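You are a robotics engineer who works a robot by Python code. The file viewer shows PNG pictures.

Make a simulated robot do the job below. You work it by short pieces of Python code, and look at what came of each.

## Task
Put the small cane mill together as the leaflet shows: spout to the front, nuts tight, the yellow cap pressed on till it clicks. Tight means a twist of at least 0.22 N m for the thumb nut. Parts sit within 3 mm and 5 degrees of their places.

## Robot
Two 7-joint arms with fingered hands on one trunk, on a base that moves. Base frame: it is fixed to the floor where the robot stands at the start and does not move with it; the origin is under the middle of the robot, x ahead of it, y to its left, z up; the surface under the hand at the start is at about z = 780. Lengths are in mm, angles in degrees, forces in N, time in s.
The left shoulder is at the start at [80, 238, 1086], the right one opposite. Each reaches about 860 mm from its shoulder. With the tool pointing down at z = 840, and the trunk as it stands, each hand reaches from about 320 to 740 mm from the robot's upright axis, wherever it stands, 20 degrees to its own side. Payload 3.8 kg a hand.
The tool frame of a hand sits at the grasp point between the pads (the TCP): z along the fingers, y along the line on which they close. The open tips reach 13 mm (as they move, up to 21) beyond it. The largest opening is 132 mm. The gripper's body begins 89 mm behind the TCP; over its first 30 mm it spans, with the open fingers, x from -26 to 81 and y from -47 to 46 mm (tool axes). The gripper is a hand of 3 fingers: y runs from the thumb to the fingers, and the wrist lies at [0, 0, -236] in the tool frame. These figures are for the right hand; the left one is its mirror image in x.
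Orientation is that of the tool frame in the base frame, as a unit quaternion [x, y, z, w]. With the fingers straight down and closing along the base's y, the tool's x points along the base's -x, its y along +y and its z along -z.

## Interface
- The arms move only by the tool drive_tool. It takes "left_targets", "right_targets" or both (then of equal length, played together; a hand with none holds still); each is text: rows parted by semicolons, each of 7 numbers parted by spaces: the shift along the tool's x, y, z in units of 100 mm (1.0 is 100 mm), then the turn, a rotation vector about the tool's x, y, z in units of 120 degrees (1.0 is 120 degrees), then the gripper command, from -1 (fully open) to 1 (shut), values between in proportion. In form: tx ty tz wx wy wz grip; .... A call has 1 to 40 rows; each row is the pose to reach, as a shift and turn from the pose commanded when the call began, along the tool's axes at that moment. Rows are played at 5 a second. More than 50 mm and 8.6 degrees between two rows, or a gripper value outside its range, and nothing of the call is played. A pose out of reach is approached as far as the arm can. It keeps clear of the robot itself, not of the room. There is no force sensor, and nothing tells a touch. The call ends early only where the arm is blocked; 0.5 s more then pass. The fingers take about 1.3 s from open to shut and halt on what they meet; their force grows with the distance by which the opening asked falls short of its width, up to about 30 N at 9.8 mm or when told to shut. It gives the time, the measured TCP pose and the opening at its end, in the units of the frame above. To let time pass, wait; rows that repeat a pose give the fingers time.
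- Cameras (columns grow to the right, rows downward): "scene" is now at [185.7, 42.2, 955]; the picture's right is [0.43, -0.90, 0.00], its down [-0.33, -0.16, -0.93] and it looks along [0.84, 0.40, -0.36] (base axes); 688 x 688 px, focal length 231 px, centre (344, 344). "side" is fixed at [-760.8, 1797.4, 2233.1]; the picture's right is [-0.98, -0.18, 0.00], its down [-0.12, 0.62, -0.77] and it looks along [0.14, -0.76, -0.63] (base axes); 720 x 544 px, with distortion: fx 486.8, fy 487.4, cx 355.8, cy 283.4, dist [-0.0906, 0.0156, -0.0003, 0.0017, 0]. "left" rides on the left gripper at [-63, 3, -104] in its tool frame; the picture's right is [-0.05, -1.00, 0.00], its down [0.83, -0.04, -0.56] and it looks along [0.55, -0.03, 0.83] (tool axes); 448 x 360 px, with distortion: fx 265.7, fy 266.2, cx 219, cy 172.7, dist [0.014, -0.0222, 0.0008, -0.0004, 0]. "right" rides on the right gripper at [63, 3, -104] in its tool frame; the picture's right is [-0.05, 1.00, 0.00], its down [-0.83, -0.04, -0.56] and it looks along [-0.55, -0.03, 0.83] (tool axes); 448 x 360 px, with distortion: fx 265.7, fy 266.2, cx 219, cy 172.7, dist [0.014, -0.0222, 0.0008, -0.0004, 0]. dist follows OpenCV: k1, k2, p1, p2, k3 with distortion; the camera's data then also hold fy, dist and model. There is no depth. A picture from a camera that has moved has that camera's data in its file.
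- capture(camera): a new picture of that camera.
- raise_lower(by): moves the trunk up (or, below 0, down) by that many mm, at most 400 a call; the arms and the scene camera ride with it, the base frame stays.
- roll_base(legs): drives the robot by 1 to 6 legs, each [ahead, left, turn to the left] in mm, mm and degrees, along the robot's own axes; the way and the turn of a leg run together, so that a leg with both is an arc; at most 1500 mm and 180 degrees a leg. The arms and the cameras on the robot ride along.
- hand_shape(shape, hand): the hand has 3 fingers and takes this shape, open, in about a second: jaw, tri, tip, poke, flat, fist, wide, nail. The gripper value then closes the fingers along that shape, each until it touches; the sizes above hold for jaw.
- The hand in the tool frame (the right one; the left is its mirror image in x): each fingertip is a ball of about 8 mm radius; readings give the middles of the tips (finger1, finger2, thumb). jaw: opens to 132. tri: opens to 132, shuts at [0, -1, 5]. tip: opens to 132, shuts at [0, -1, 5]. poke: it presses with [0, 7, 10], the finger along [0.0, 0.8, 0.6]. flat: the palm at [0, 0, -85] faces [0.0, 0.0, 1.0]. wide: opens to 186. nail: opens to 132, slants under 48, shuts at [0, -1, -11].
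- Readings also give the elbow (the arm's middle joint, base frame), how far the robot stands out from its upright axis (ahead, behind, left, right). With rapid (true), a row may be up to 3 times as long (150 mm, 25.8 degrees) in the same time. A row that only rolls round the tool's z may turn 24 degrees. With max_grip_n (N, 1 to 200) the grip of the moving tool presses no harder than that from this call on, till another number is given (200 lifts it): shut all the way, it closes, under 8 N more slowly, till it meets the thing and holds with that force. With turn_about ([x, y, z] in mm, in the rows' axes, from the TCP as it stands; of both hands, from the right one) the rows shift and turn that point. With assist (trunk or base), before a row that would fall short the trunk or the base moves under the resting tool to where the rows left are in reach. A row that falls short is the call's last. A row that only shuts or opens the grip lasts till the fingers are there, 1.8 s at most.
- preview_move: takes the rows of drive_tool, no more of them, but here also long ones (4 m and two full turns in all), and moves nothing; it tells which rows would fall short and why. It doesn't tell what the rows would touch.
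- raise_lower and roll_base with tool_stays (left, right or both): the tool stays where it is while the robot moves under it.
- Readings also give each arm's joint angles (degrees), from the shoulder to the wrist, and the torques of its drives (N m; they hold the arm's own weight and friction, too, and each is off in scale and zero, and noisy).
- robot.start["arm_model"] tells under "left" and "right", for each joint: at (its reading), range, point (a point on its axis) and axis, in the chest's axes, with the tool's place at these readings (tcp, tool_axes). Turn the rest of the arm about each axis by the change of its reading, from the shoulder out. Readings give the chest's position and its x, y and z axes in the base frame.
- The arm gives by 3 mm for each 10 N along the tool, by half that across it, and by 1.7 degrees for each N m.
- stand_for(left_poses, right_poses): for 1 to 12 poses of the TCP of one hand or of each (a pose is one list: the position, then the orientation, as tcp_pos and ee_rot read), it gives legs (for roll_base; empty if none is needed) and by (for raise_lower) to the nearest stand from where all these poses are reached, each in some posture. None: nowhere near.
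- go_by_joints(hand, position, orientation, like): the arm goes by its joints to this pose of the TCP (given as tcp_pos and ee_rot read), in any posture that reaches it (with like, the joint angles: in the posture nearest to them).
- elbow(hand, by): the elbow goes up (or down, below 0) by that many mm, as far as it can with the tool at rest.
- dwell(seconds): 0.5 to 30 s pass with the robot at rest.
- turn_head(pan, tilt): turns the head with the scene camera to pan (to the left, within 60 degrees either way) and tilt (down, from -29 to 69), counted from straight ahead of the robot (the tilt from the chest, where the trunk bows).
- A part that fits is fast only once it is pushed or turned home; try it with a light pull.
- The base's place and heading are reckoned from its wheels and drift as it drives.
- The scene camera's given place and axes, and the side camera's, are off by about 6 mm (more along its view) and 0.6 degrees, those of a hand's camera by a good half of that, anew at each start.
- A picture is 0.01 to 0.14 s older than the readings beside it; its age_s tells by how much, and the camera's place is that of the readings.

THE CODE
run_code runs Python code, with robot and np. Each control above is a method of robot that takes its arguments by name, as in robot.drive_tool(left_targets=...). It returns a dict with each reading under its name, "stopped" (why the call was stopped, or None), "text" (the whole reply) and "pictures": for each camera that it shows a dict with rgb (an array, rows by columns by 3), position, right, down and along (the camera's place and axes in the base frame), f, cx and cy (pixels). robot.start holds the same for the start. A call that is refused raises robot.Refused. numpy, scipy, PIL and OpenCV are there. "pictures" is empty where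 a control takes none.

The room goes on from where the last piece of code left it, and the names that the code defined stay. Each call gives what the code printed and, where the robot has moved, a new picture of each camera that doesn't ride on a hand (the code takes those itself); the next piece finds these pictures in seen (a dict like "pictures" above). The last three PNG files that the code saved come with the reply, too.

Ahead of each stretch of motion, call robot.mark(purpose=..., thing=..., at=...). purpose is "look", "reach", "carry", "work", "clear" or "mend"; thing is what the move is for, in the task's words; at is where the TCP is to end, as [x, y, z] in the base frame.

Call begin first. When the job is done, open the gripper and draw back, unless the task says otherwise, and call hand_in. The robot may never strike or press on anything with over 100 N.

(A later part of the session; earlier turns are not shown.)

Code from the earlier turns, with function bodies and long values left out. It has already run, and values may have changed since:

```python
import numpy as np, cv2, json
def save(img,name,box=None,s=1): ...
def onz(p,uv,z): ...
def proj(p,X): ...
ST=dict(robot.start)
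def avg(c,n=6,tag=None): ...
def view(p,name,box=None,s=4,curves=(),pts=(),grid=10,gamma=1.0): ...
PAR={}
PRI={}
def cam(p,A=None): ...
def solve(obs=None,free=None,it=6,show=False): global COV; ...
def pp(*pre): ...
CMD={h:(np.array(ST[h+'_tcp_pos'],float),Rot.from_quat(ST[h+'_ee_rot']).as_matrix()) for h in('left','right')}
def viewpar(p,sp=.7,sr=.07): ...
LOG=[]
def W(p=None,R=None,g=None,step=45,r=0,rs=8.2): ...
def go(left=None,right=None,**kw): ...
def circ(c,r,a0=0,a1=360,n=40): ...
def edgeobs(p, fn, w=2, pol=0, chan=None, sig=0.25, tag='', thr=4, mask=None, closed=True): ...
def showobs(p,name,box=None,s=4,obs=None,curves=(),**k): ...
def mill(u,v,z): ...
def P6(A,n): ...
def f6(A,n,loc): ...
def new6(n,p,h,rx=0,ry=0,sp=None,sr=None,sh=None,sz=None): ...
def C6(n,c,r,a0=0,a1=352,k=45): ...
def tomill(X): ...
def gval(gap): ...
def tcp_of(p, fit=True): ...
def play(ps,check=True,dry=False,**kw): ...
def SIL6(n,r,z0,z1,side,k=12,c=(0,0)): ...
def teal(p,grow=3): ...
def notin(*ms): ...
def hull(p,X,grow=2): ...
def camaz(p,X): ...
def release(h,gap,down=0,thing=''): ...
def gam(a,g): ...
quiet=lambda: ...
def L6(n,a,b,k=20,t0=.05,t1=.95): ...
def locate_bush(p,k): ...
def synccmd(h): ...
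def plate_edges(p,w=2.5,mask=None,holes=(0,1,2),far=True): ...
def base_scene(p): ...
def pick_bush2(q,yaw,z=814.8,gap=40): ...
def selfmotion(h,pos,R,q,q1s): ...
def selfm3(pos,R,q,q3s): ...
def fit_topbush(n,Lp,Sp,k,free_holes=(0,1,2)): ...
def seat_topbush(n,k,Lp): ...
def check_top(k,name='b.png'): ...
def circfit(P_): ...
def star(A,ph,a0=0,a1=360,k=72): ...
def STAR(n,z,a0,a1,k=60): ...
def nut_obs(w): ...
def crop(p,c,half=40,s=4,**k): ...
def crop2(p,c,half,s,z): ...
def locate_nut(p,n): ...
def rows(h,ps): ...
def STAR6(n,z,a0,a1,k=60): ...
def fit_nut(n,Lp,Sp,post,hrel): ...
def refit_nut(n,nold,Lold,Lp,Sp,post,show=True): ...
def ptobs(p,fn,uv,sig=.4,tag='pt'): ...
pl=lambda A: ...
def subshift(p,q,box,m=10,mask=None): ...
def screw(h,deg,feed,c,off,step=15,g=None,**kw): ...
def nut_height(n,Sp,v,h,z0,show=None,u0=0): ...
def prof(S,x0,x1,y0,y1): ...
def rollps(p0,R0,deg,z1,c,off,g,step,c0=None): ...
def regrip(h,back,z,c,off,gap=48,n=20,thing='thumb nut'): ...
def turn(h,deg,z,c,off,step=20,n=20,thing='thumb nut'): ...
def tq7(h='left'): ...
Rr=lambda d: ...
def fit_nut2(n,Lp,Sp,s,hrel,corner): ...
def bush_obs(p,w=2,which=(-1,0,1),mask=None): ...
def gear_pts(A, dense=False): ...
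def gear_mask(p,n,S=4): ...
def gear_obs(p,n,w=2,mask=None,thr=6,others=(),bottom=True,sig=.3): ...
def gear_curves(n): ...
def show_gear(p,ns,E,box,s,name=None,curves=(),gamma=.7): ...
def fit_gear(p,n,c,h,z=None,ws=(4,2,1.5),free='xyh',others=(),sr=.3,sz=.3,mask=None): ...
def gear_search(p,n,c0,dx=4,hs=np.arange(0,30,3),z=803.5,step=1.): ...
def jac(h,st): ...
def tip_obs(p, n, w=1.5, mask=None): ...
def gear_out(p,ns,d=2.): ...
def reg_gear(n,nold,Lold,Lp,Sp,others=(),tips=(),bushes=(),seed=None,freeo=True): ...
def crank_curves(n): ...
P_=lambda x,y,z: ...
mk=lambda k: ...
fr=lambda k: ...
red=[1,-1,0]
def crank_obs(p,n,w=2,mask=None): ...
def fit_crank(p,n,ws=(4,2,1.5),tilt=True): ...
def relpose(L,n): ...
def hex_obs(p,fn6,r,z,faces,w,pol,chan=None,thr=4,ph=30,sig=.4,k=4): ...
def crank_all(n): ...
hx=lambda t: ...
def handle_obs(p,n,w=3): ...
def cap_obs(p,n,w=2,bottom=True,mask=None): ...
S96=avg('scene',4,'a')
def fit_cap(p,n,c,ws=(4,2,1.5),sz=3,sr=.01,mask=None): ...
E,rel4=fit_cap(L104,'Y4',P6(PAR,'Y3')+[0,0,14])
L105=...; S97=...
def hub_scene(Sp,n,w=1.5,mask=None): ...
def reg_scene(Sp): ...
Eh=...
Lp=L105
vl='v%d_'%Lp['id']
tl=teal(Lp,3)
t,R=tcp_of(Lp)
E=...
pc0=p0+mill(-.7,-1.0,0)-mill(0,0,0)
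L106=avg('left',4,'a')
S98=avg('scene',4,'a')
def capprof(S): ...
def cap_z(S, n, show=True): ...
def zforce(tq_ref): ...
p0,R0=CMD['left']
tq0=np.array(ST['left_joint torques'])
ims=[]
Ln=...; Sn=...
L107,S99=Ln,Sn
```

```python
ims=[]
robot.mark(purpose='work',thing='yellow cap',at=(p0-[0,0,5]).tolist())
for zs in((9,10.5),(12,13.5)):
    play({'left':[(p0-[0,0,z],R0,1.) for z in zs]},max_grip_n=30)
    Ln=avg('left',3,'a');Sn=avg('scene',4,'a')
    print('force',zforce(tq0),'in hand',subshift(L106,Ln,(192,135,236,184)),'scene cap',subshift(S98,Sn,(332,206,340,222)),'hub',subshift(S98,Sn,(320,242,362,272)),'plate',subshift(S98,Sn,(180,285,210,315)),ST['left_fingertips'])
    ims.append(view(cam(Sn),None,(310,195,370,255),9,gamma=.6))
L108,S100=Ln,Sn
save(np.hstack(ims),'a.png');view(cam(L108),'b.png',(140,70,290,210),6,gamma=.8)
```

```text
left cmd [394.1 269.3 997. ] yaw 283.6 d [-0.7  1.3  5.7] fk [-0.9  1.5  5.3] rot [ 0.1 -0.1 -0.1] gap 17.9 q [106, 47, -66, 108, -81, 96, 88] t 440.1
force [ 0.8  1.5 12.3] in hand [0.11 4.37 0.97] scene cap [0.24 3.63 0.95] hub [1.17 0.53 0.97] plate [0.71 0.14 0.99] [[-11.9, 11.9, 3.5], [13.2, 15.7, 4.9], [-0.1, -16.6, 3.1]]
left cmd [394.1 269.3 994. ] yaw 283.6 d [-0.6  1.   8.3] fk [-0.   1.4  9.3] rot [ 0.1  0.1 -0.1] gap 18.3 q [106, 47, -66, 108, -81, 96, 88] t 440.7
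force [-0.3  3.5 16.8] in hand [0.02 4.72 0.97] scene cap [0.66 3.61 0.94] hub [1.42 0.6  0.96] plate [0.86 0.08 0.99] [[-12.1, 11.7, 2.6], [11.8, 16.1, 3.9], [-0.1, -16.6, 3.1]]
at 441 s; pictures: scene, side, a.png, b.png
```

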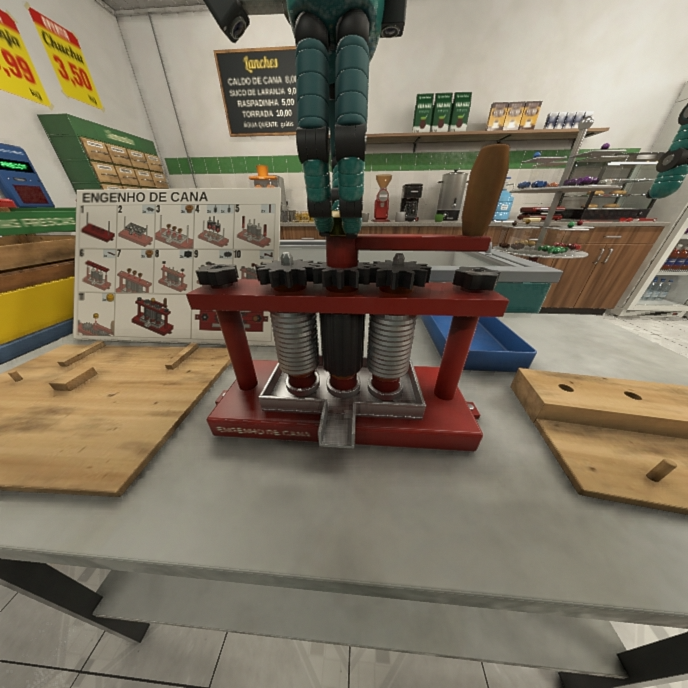

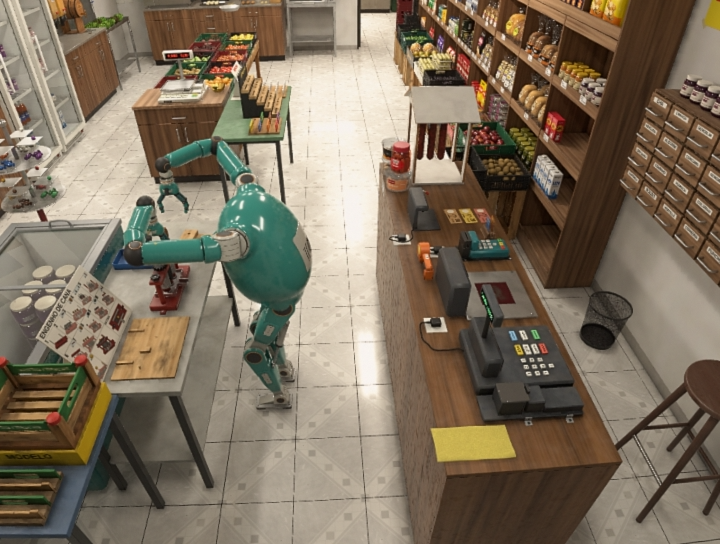

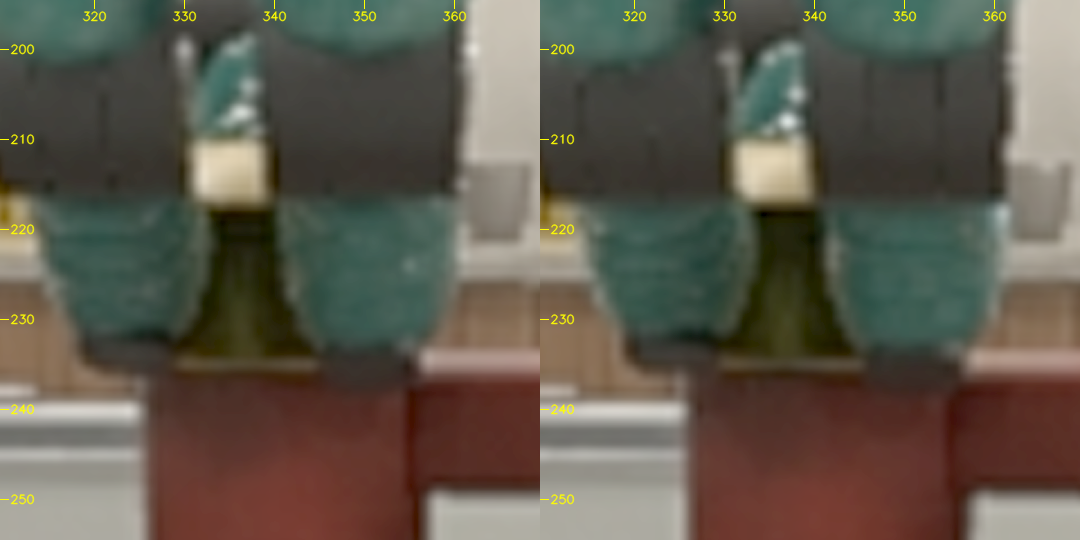

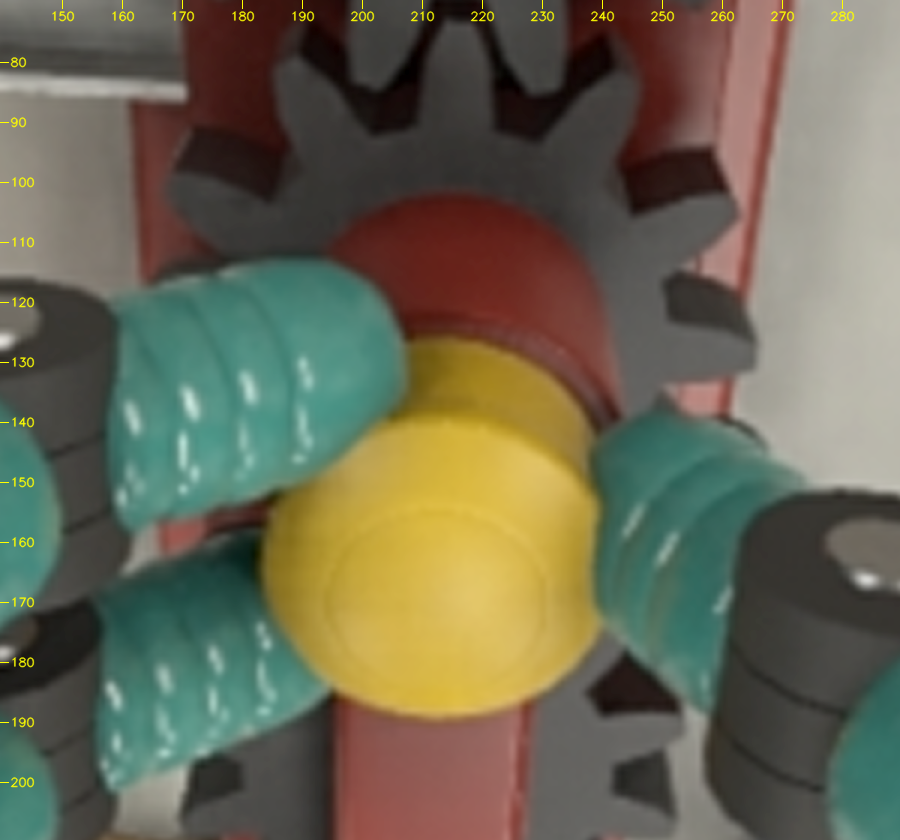

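```python
robot.mark(purpose='work',thing='yellow cap',at=np.r_[p0[:2],1005].tolist())
play({'left':[(np.r_[p0[:2]+[-.3,.5],z],R0,1.) for z in(999,1003,1005.5)]},max_grip_n=30)
L109=avg('left',3,'a');S101=avg('scene',4,'a')
print('force',zforce(tq0),'in hand',subshift(L106,L109,(192,135,236,184)),'scene cap',subshift(S98,S101,(332,206,340,222)),'hub',subshift(S98,S101,(320,242,362,272)),'plate',subshift(S98,S101,(180,285,210,315)),ST['left_fingertips'])
save(np.hstack([view(cam(S),None,(310,195,370,255),9,gamma=.6) for S in(S100,S101)]),'a.png')
```

```text
left cmd [ 393.8  269.8 1005.5] yaw 283.6 d [ 0.2  0.4 -1.2] fk [ 0.8  0.5 -1.6] rot [ 0.1  0.2 -0.1] gap 17.7 q [106, 48, -66, 108, -80, 97, 88] t 441.7
camera poses differ [0.  0.1 0.1]
force [ 0.4  0.4 -5.8] in hand [-0.53  3.76  0.96] scene cap [-0.96  2.1   0.97] hub [ 0.19 -0.13  0.99] plate [-0.34 -0.22  0.99] [[-11.8, 12.5, 4.4], [12.5, 16.4, 5.1], [-0.1, -16.6, 3.1]]
at 442 s; pictures: scene, side, a.png
```

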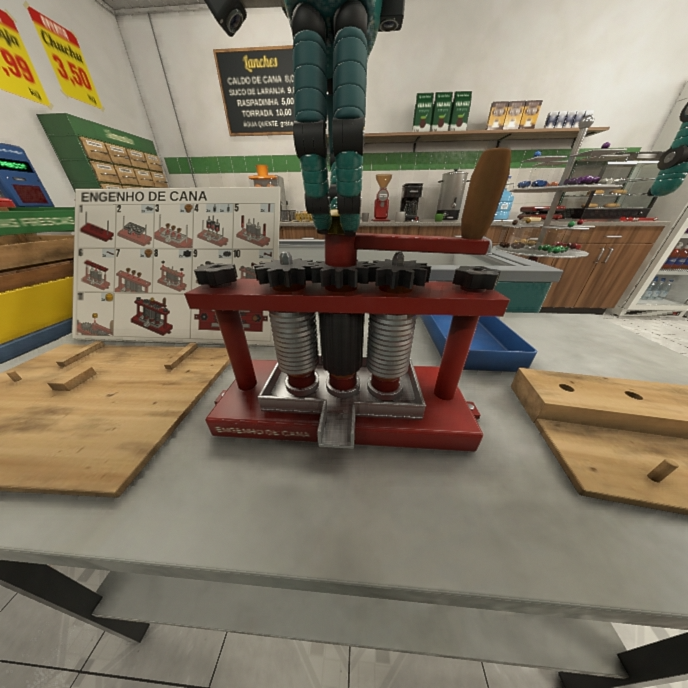

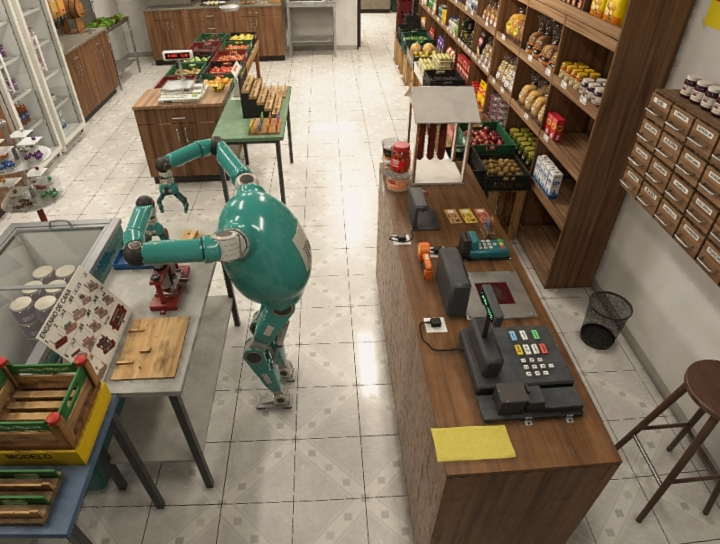

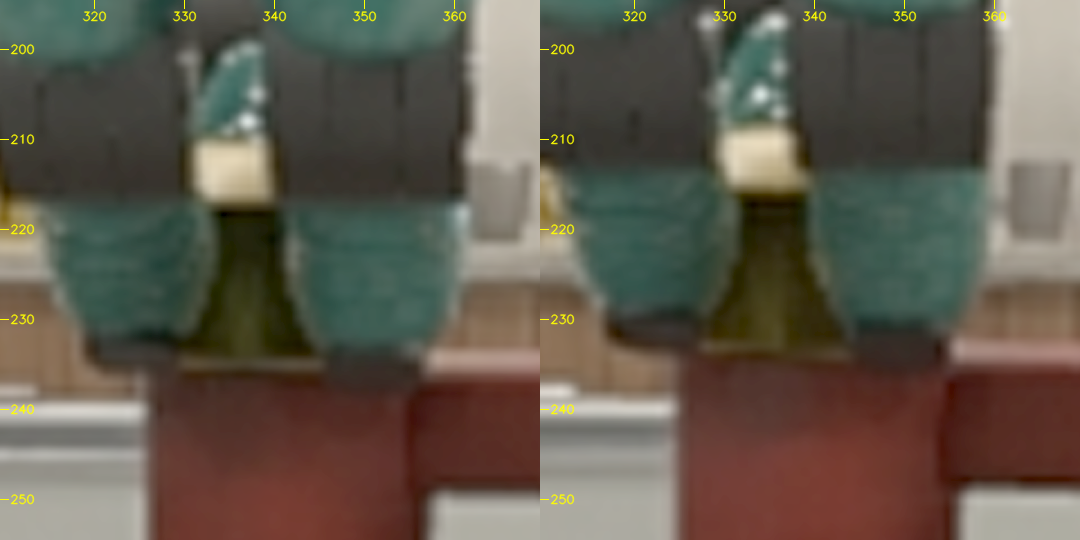

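```python
for nm,box in(('mid roller bottom',(324,362,362,384)),('left roller bottom',(278,360,320,382)),('right roller bottom',(368,362,408,386)),('mid gear',(322,262,360,290)),('left gear',(262,262,305,290)),('crank end',(455,225,495,258))):
    print(nm,[subshift(S98,S,box) for S in(S99,S100,S101)])
for h,c,m,st in LOG[-12:]: print(c[0].round(1),np.round(m[0]-c[0],1),np.array(st['left_joint torques'])[:4])
save(np.hstack([view(cam(S),None,(305,300,375,405),6,gamma=.6) for S in(S98,S100,S101)]),'a.png')
```

```text
mid roller bottom [array([0.14, 0.02, 0.99]), array([ 0.37, -0.23,  0.98]), array([-0.09, -0.57,  0.99])]
left roller bottom [array([0.19, 0.1 , 0.98]), array([ 0.39, -0.  ,  0.96]), array([-0.13, -0.07,  0.98])]
right roller bottom [array([0.06, 0.09, 0.99]), array([0.17, 0.03, 0.98]), array([-0.11, -0.09,  0.98])]
mid gear [array([0.54, 0.33, 0.95]), array([1.2 , 0.64, 0.95]), array([-0.04, -0.23,  0.97])]
left gear [array([0.4 , 0.24, 0.99]), array([0.83, 0.31, 0.98]), array([-0.47, -0.33,  0.98])]
crank end [array([0.44, 0.71, 0.94]), array([ 1.7 , -2.84,  0.82]), array([ 0.59, -0.07,  0.97])]
[404.6 215.8 986.6] [ 0.9  0.4 -0.8] [14.49  4.04  7.18 -0.72]
[231.9 732.5 825. ] [-0.1 -1.   0.4] [ 5.23  9.35  5.66 -1.36]
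[230.4 731.4 804.6] [-1.2  0.8  0.2] [ 5.18  9.31  5.31 -1.38]
[230.4 731.4 804.6] [-1.   0.9  0.3] [ 5.08  9.2   5.48 -1.06]
[230.4 731.4 818.6] [ 0.1 -0.1 -1. ] [ 5.52  9.23  5.6  -1.12]
[ 394.5  270.4 1019.5] [ 0.1  0.1 -0.1] [13.4   3.98  7.1  -1.11]
[ 394.1  269.3 1007.5] [ 0.   0.8 -0.3] [13.58  3.71  6.95 -1.05]
[ 394.1  269.3 1004. ] [-0.4  1.6  2.1] [12.75  3.35  6.2  -0.34]
[ 394.1  269.3 1000. ] [-0.6 -0.9  3.9] [10.76  1.88  4.18 -0.48]
[394.1 269.3 997. ] [-0.7  1.3  5.7] [9.29 1.8  2.9  0.09]
[394.1 269.3 994. ] [-0.6  1.   8.3] [ 8.24  0.53  1.54 -0.07]
[ 393.8  269.8 1005.5] [ 0.2  0.4 -1.2] [16.03  3.86  8.62 -1.23]
at 442 s; pictures: a.png
```

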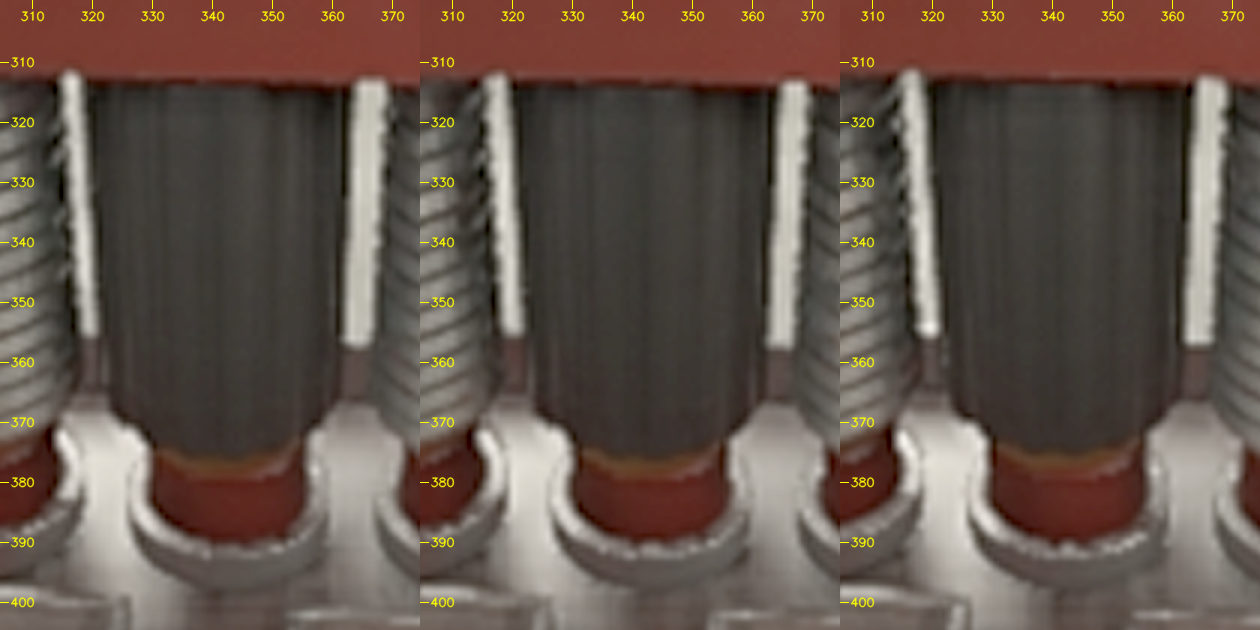

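```python
p0,R0=CMD['left'];p1=np.r_[p0[:2],1002.0]
robot.mark(purpose='work',thing='yellow cap',at=p1.tolist())
play({'left':[(p1,R0,1.)]},max_grip_n=30)
release('left',46,thing='yellow cap')
pe=mill(-45,190,1075)
robot.mark(purpose='clear',thing='yellow cap',at=pe.tolist())
go([W(p1+[0,0,55],R0,gval(55),step=28,r=20),W(pe,R0,gval(100))])
S102=avg('scene',6,'a');L110=avg('left',3,'a');R52=avg('right',3,'a')
view(cam(S102),'a.png',(175,135,525,465),3.2,gamma=.75,grid=20)
view(cam(S102),'b.png',(305,195,505,300),6,gamma=.7)
save(np.hstack([cv2.resize(gam(x['rgb'],.8) if 0 else x['rgb'],None,fx=1.4,fy=1.4,interpolation=cv2.INTER_CUBIC) for x in(L110,R52)]),'c.png')
```

```text
left cmd [ 393.8  269.8 1002. ] yaw 283.6 d [0.7 0.7 1.9] fk [-0.2  0.6  1.5] rot [-0.   0.2 -0.1] gap 17.6 q [106, 47, -66, 108, -81, 97, 88] t 442.3
left cmd [ 393.8  269.8 1002. ] yaw 283.6 d [0.2 0.  0.7] fk [0.2 0.9 0. ] rot [ 0.1 -0.1 -0.1] gap 47.0 q [106, 48, -66, 108, -81, 96, 88] t 443.5
left cmd [ 306.2  441.1 1075. ] yaw 283.6 d [-1.3  0.4 -1.1] fk [ 0.  -0.  -0.5] rot [-0.1 -0.1 -0.2] gap 98.3 q [100, 83, -53, 125, -66, 102, 73] t 445.6
at 446 s; pictures: scene, side, a.png, b.png, c.png
```

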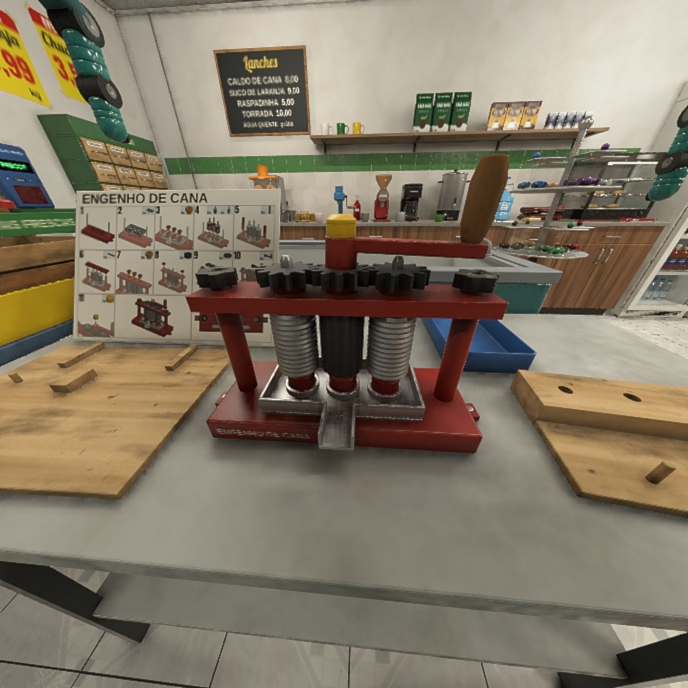

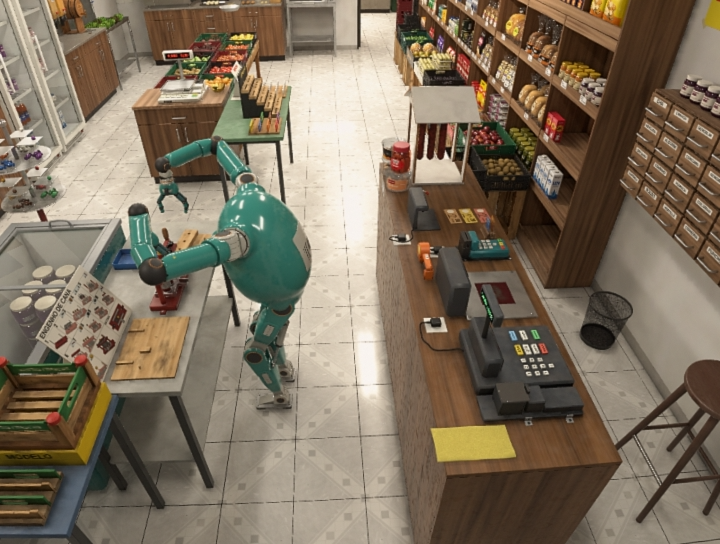

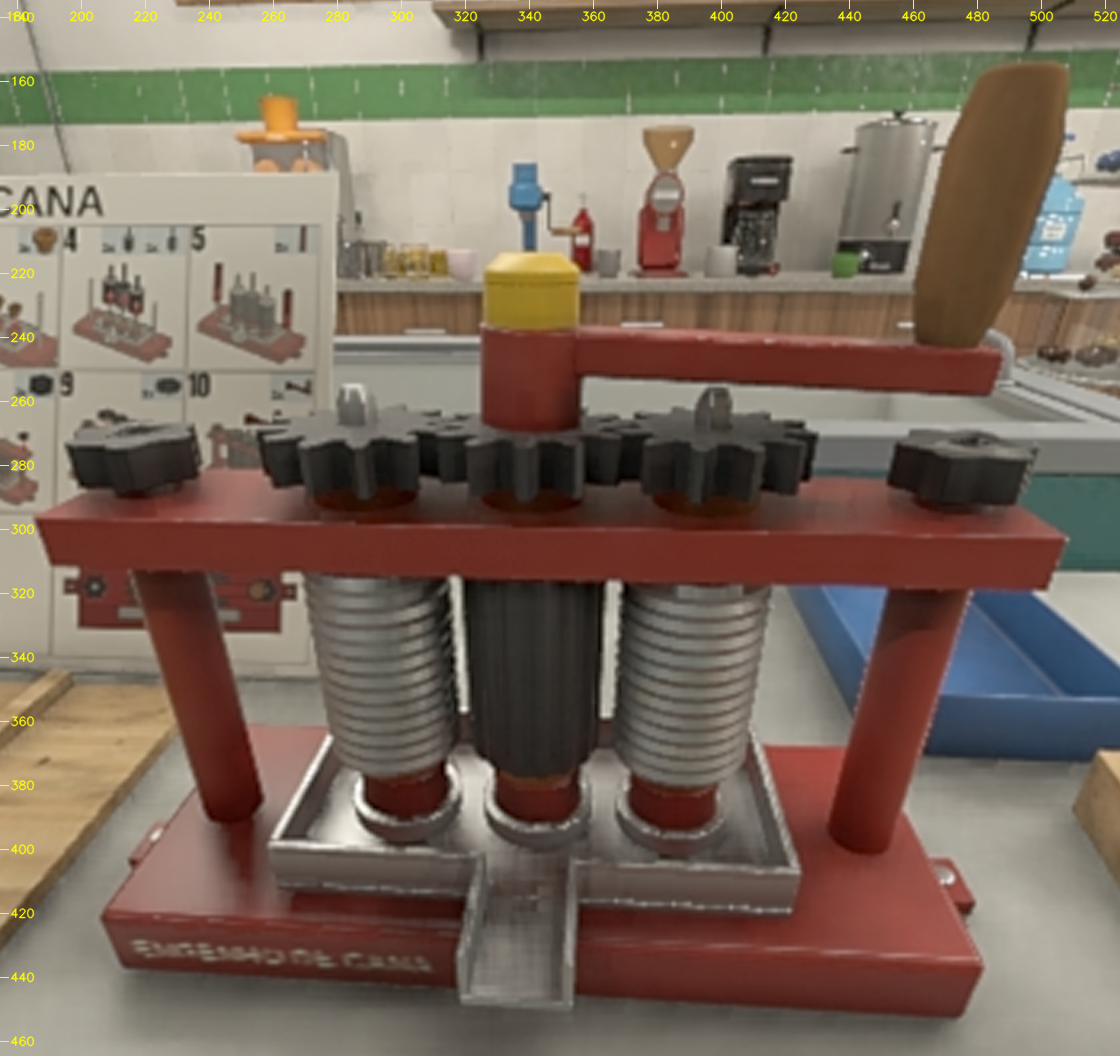

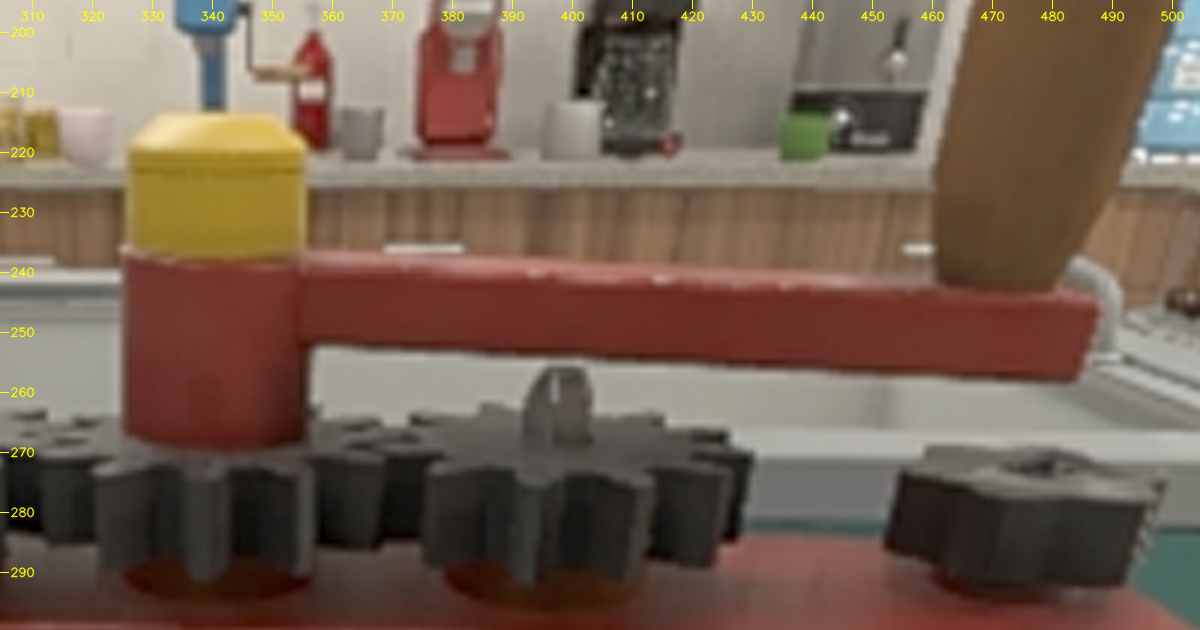

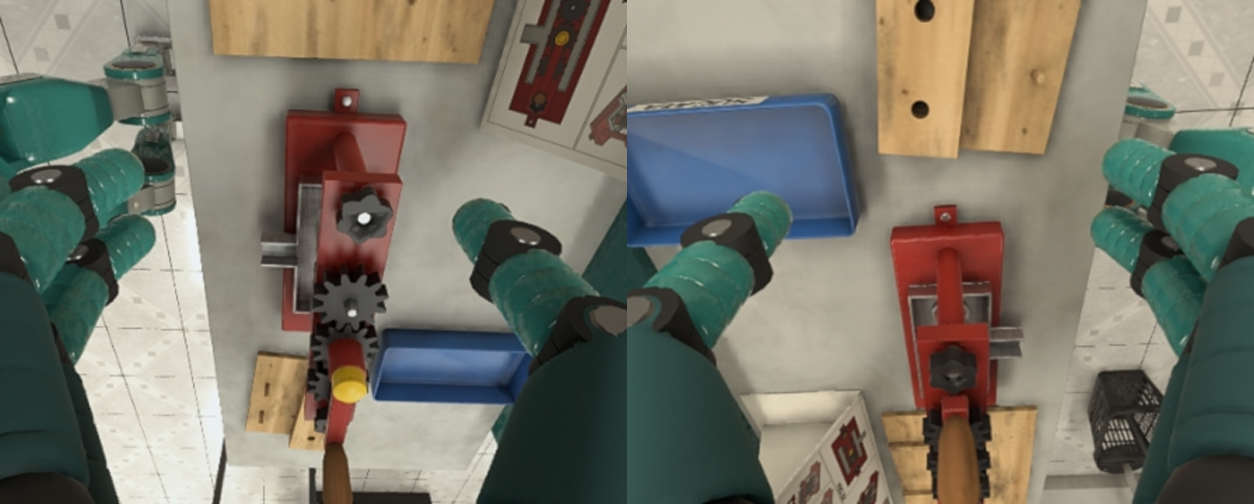

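```python
Es=reg_scene(S102)
new6('KE',np.r_[P6(PAR,'TM')[:2],991.5],284.3,0,3,sp=.7,sz=1.5,sr=2.,sh=1.5);PRI['KErx']=(0,.3)
for w in(3,1.5):
    Eh=hub_scene(S102,'KE',w)
    with quiet(): solve(Eh,lambda k:k.startswith('KE'))
pp('KE');print('hub top/bottom',tomill(f6(PAR,'KE',[[0,0,0],[0,0,-PAR['kh']]])))
for g in('GL','GM','GR'):
    new6(g+'e',P6(PAR,g),PAR[g+'h'],sr=.5,sz=2,sp=.5,sh=3)
for g in('GL','GM','GR'):
    for w in(2,1.2):
        E=gear_obs(S102,g+'e',w,None,thr=15,others=[o+'e' for o in('GL','GM','GR') if o!=g])
        with quiet(): solve(E,lambda k:k in(g+'ez',g+'eh'))
    print(g,round(PAR[g+'ez'],1),round(PAR[g+'eh'],1))
t=P6(PAR,'TM')
a=view(cam(S102),None,(240,200,500,305),4.4,gamma=.7,curves=crank_curves('KE')+[circ(np.r_[t[:2],z],r) for z,r in((1003.6,12.9),(1007.7,8))]+sum([gear_curves(g+'e')[:1] for g in('GL','GM','GR')],[]))
b=view(cam(S102),None,(70,245,330,350),4.4,gamma=.9)
save(np.vstack([a,b]),'a.png')
```

```text
KEx=395.51(0.52)  KEy=266.25(0.21)  KEz=992.43(0.14)  KEh=283.99(0.47)  KErx=-0.12(0.29)  KEry=4.94(0.13)
hub top/bottom [[  0.63  -1.01 992.43]
 [  0.55   1.36 965.05]]
GL 964.0 61.6
GM 964.2 13.1
GR 964.3 -0.1
at 446 s; pictures: a.png
```

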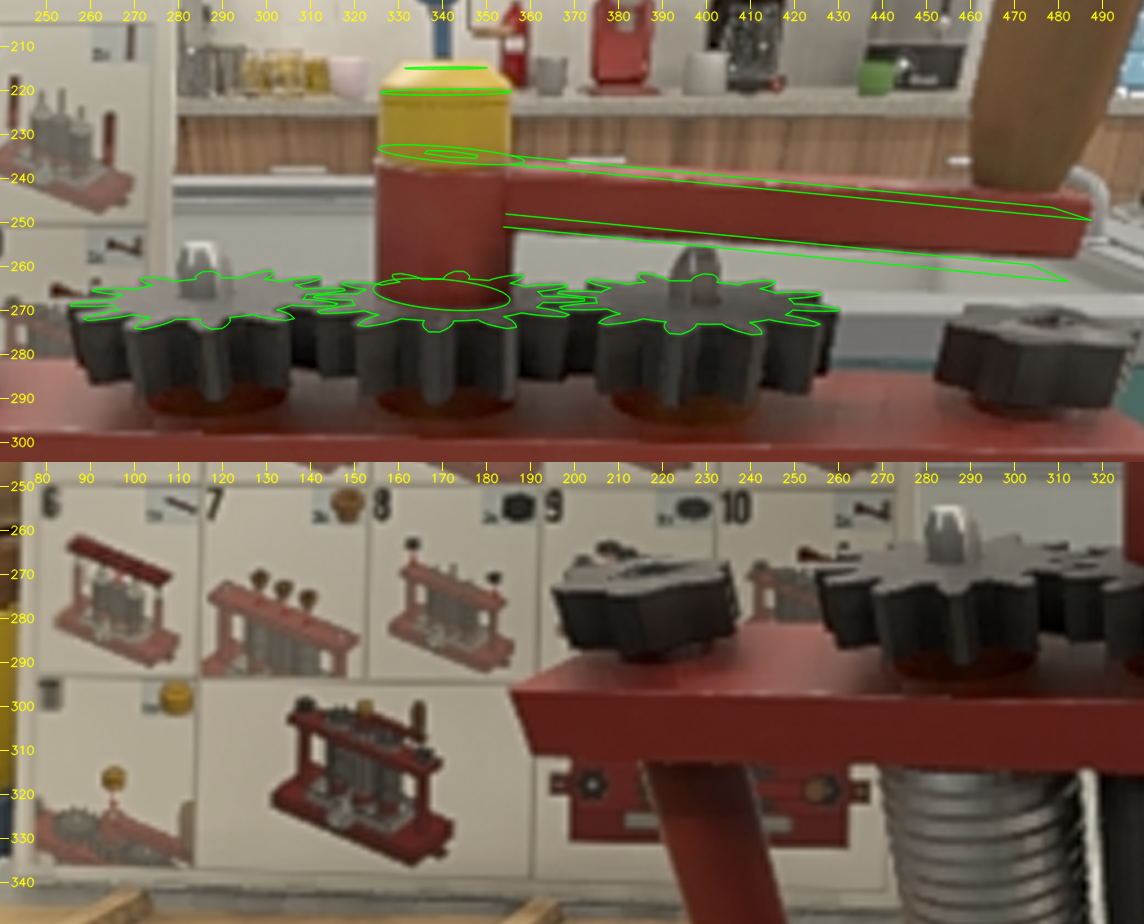

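```python
c=cam(S102);img=S102['rgb'].astype(float)[...,1];P=[]
for x in list(range(360,389,4))+list(range(408,482,6)):
    y0=int(252+(x-357)*6/127)-3;col=img[y0:y0+8,x];g=np.diff(col);i=g.argmax();i=min(max(i,1),len(g)-2)
    y=y0+i+.5+.5*(g[i-1]-g[i+1])/(g[i-1]-2*g[i]+g[i+1])
    a=tomill(c['position'])[0];b=tomill(onz(c,[x,y],900).ravel()[:3] if onz(c,[x,y],900).size==3 else np.r_[onz(c,[x,y],900).ravel(),900])[0]
    s=(-8.5-a[0])/(b[0]-a[0]);P.append(a+s*(b-a))
P=np.array(P);k=np.polyfit(P[:,1],P[:,2],1);print('droop deg',np.degrees(np.arctan(k[0])).round(2),'underside at the hub axis',k[1].round(1),'resid',(P[:,2]-np.polyval(k,P[:,1])).std().round(2))
print('hub top',(k[1]+PAR['kt']).round(1),'hub bottom',(k[1]+PAR['kt']-PAR['kh']).round(1))
```

```text
droop deg 2.38 underside at the hub axis 979.5 resid 0.11
hub top 991.0 hub bottom 963.5
at 446 s; pictures: none, as the robot has not moved
```

Request:
hand_in()

```text
Handed in.
```

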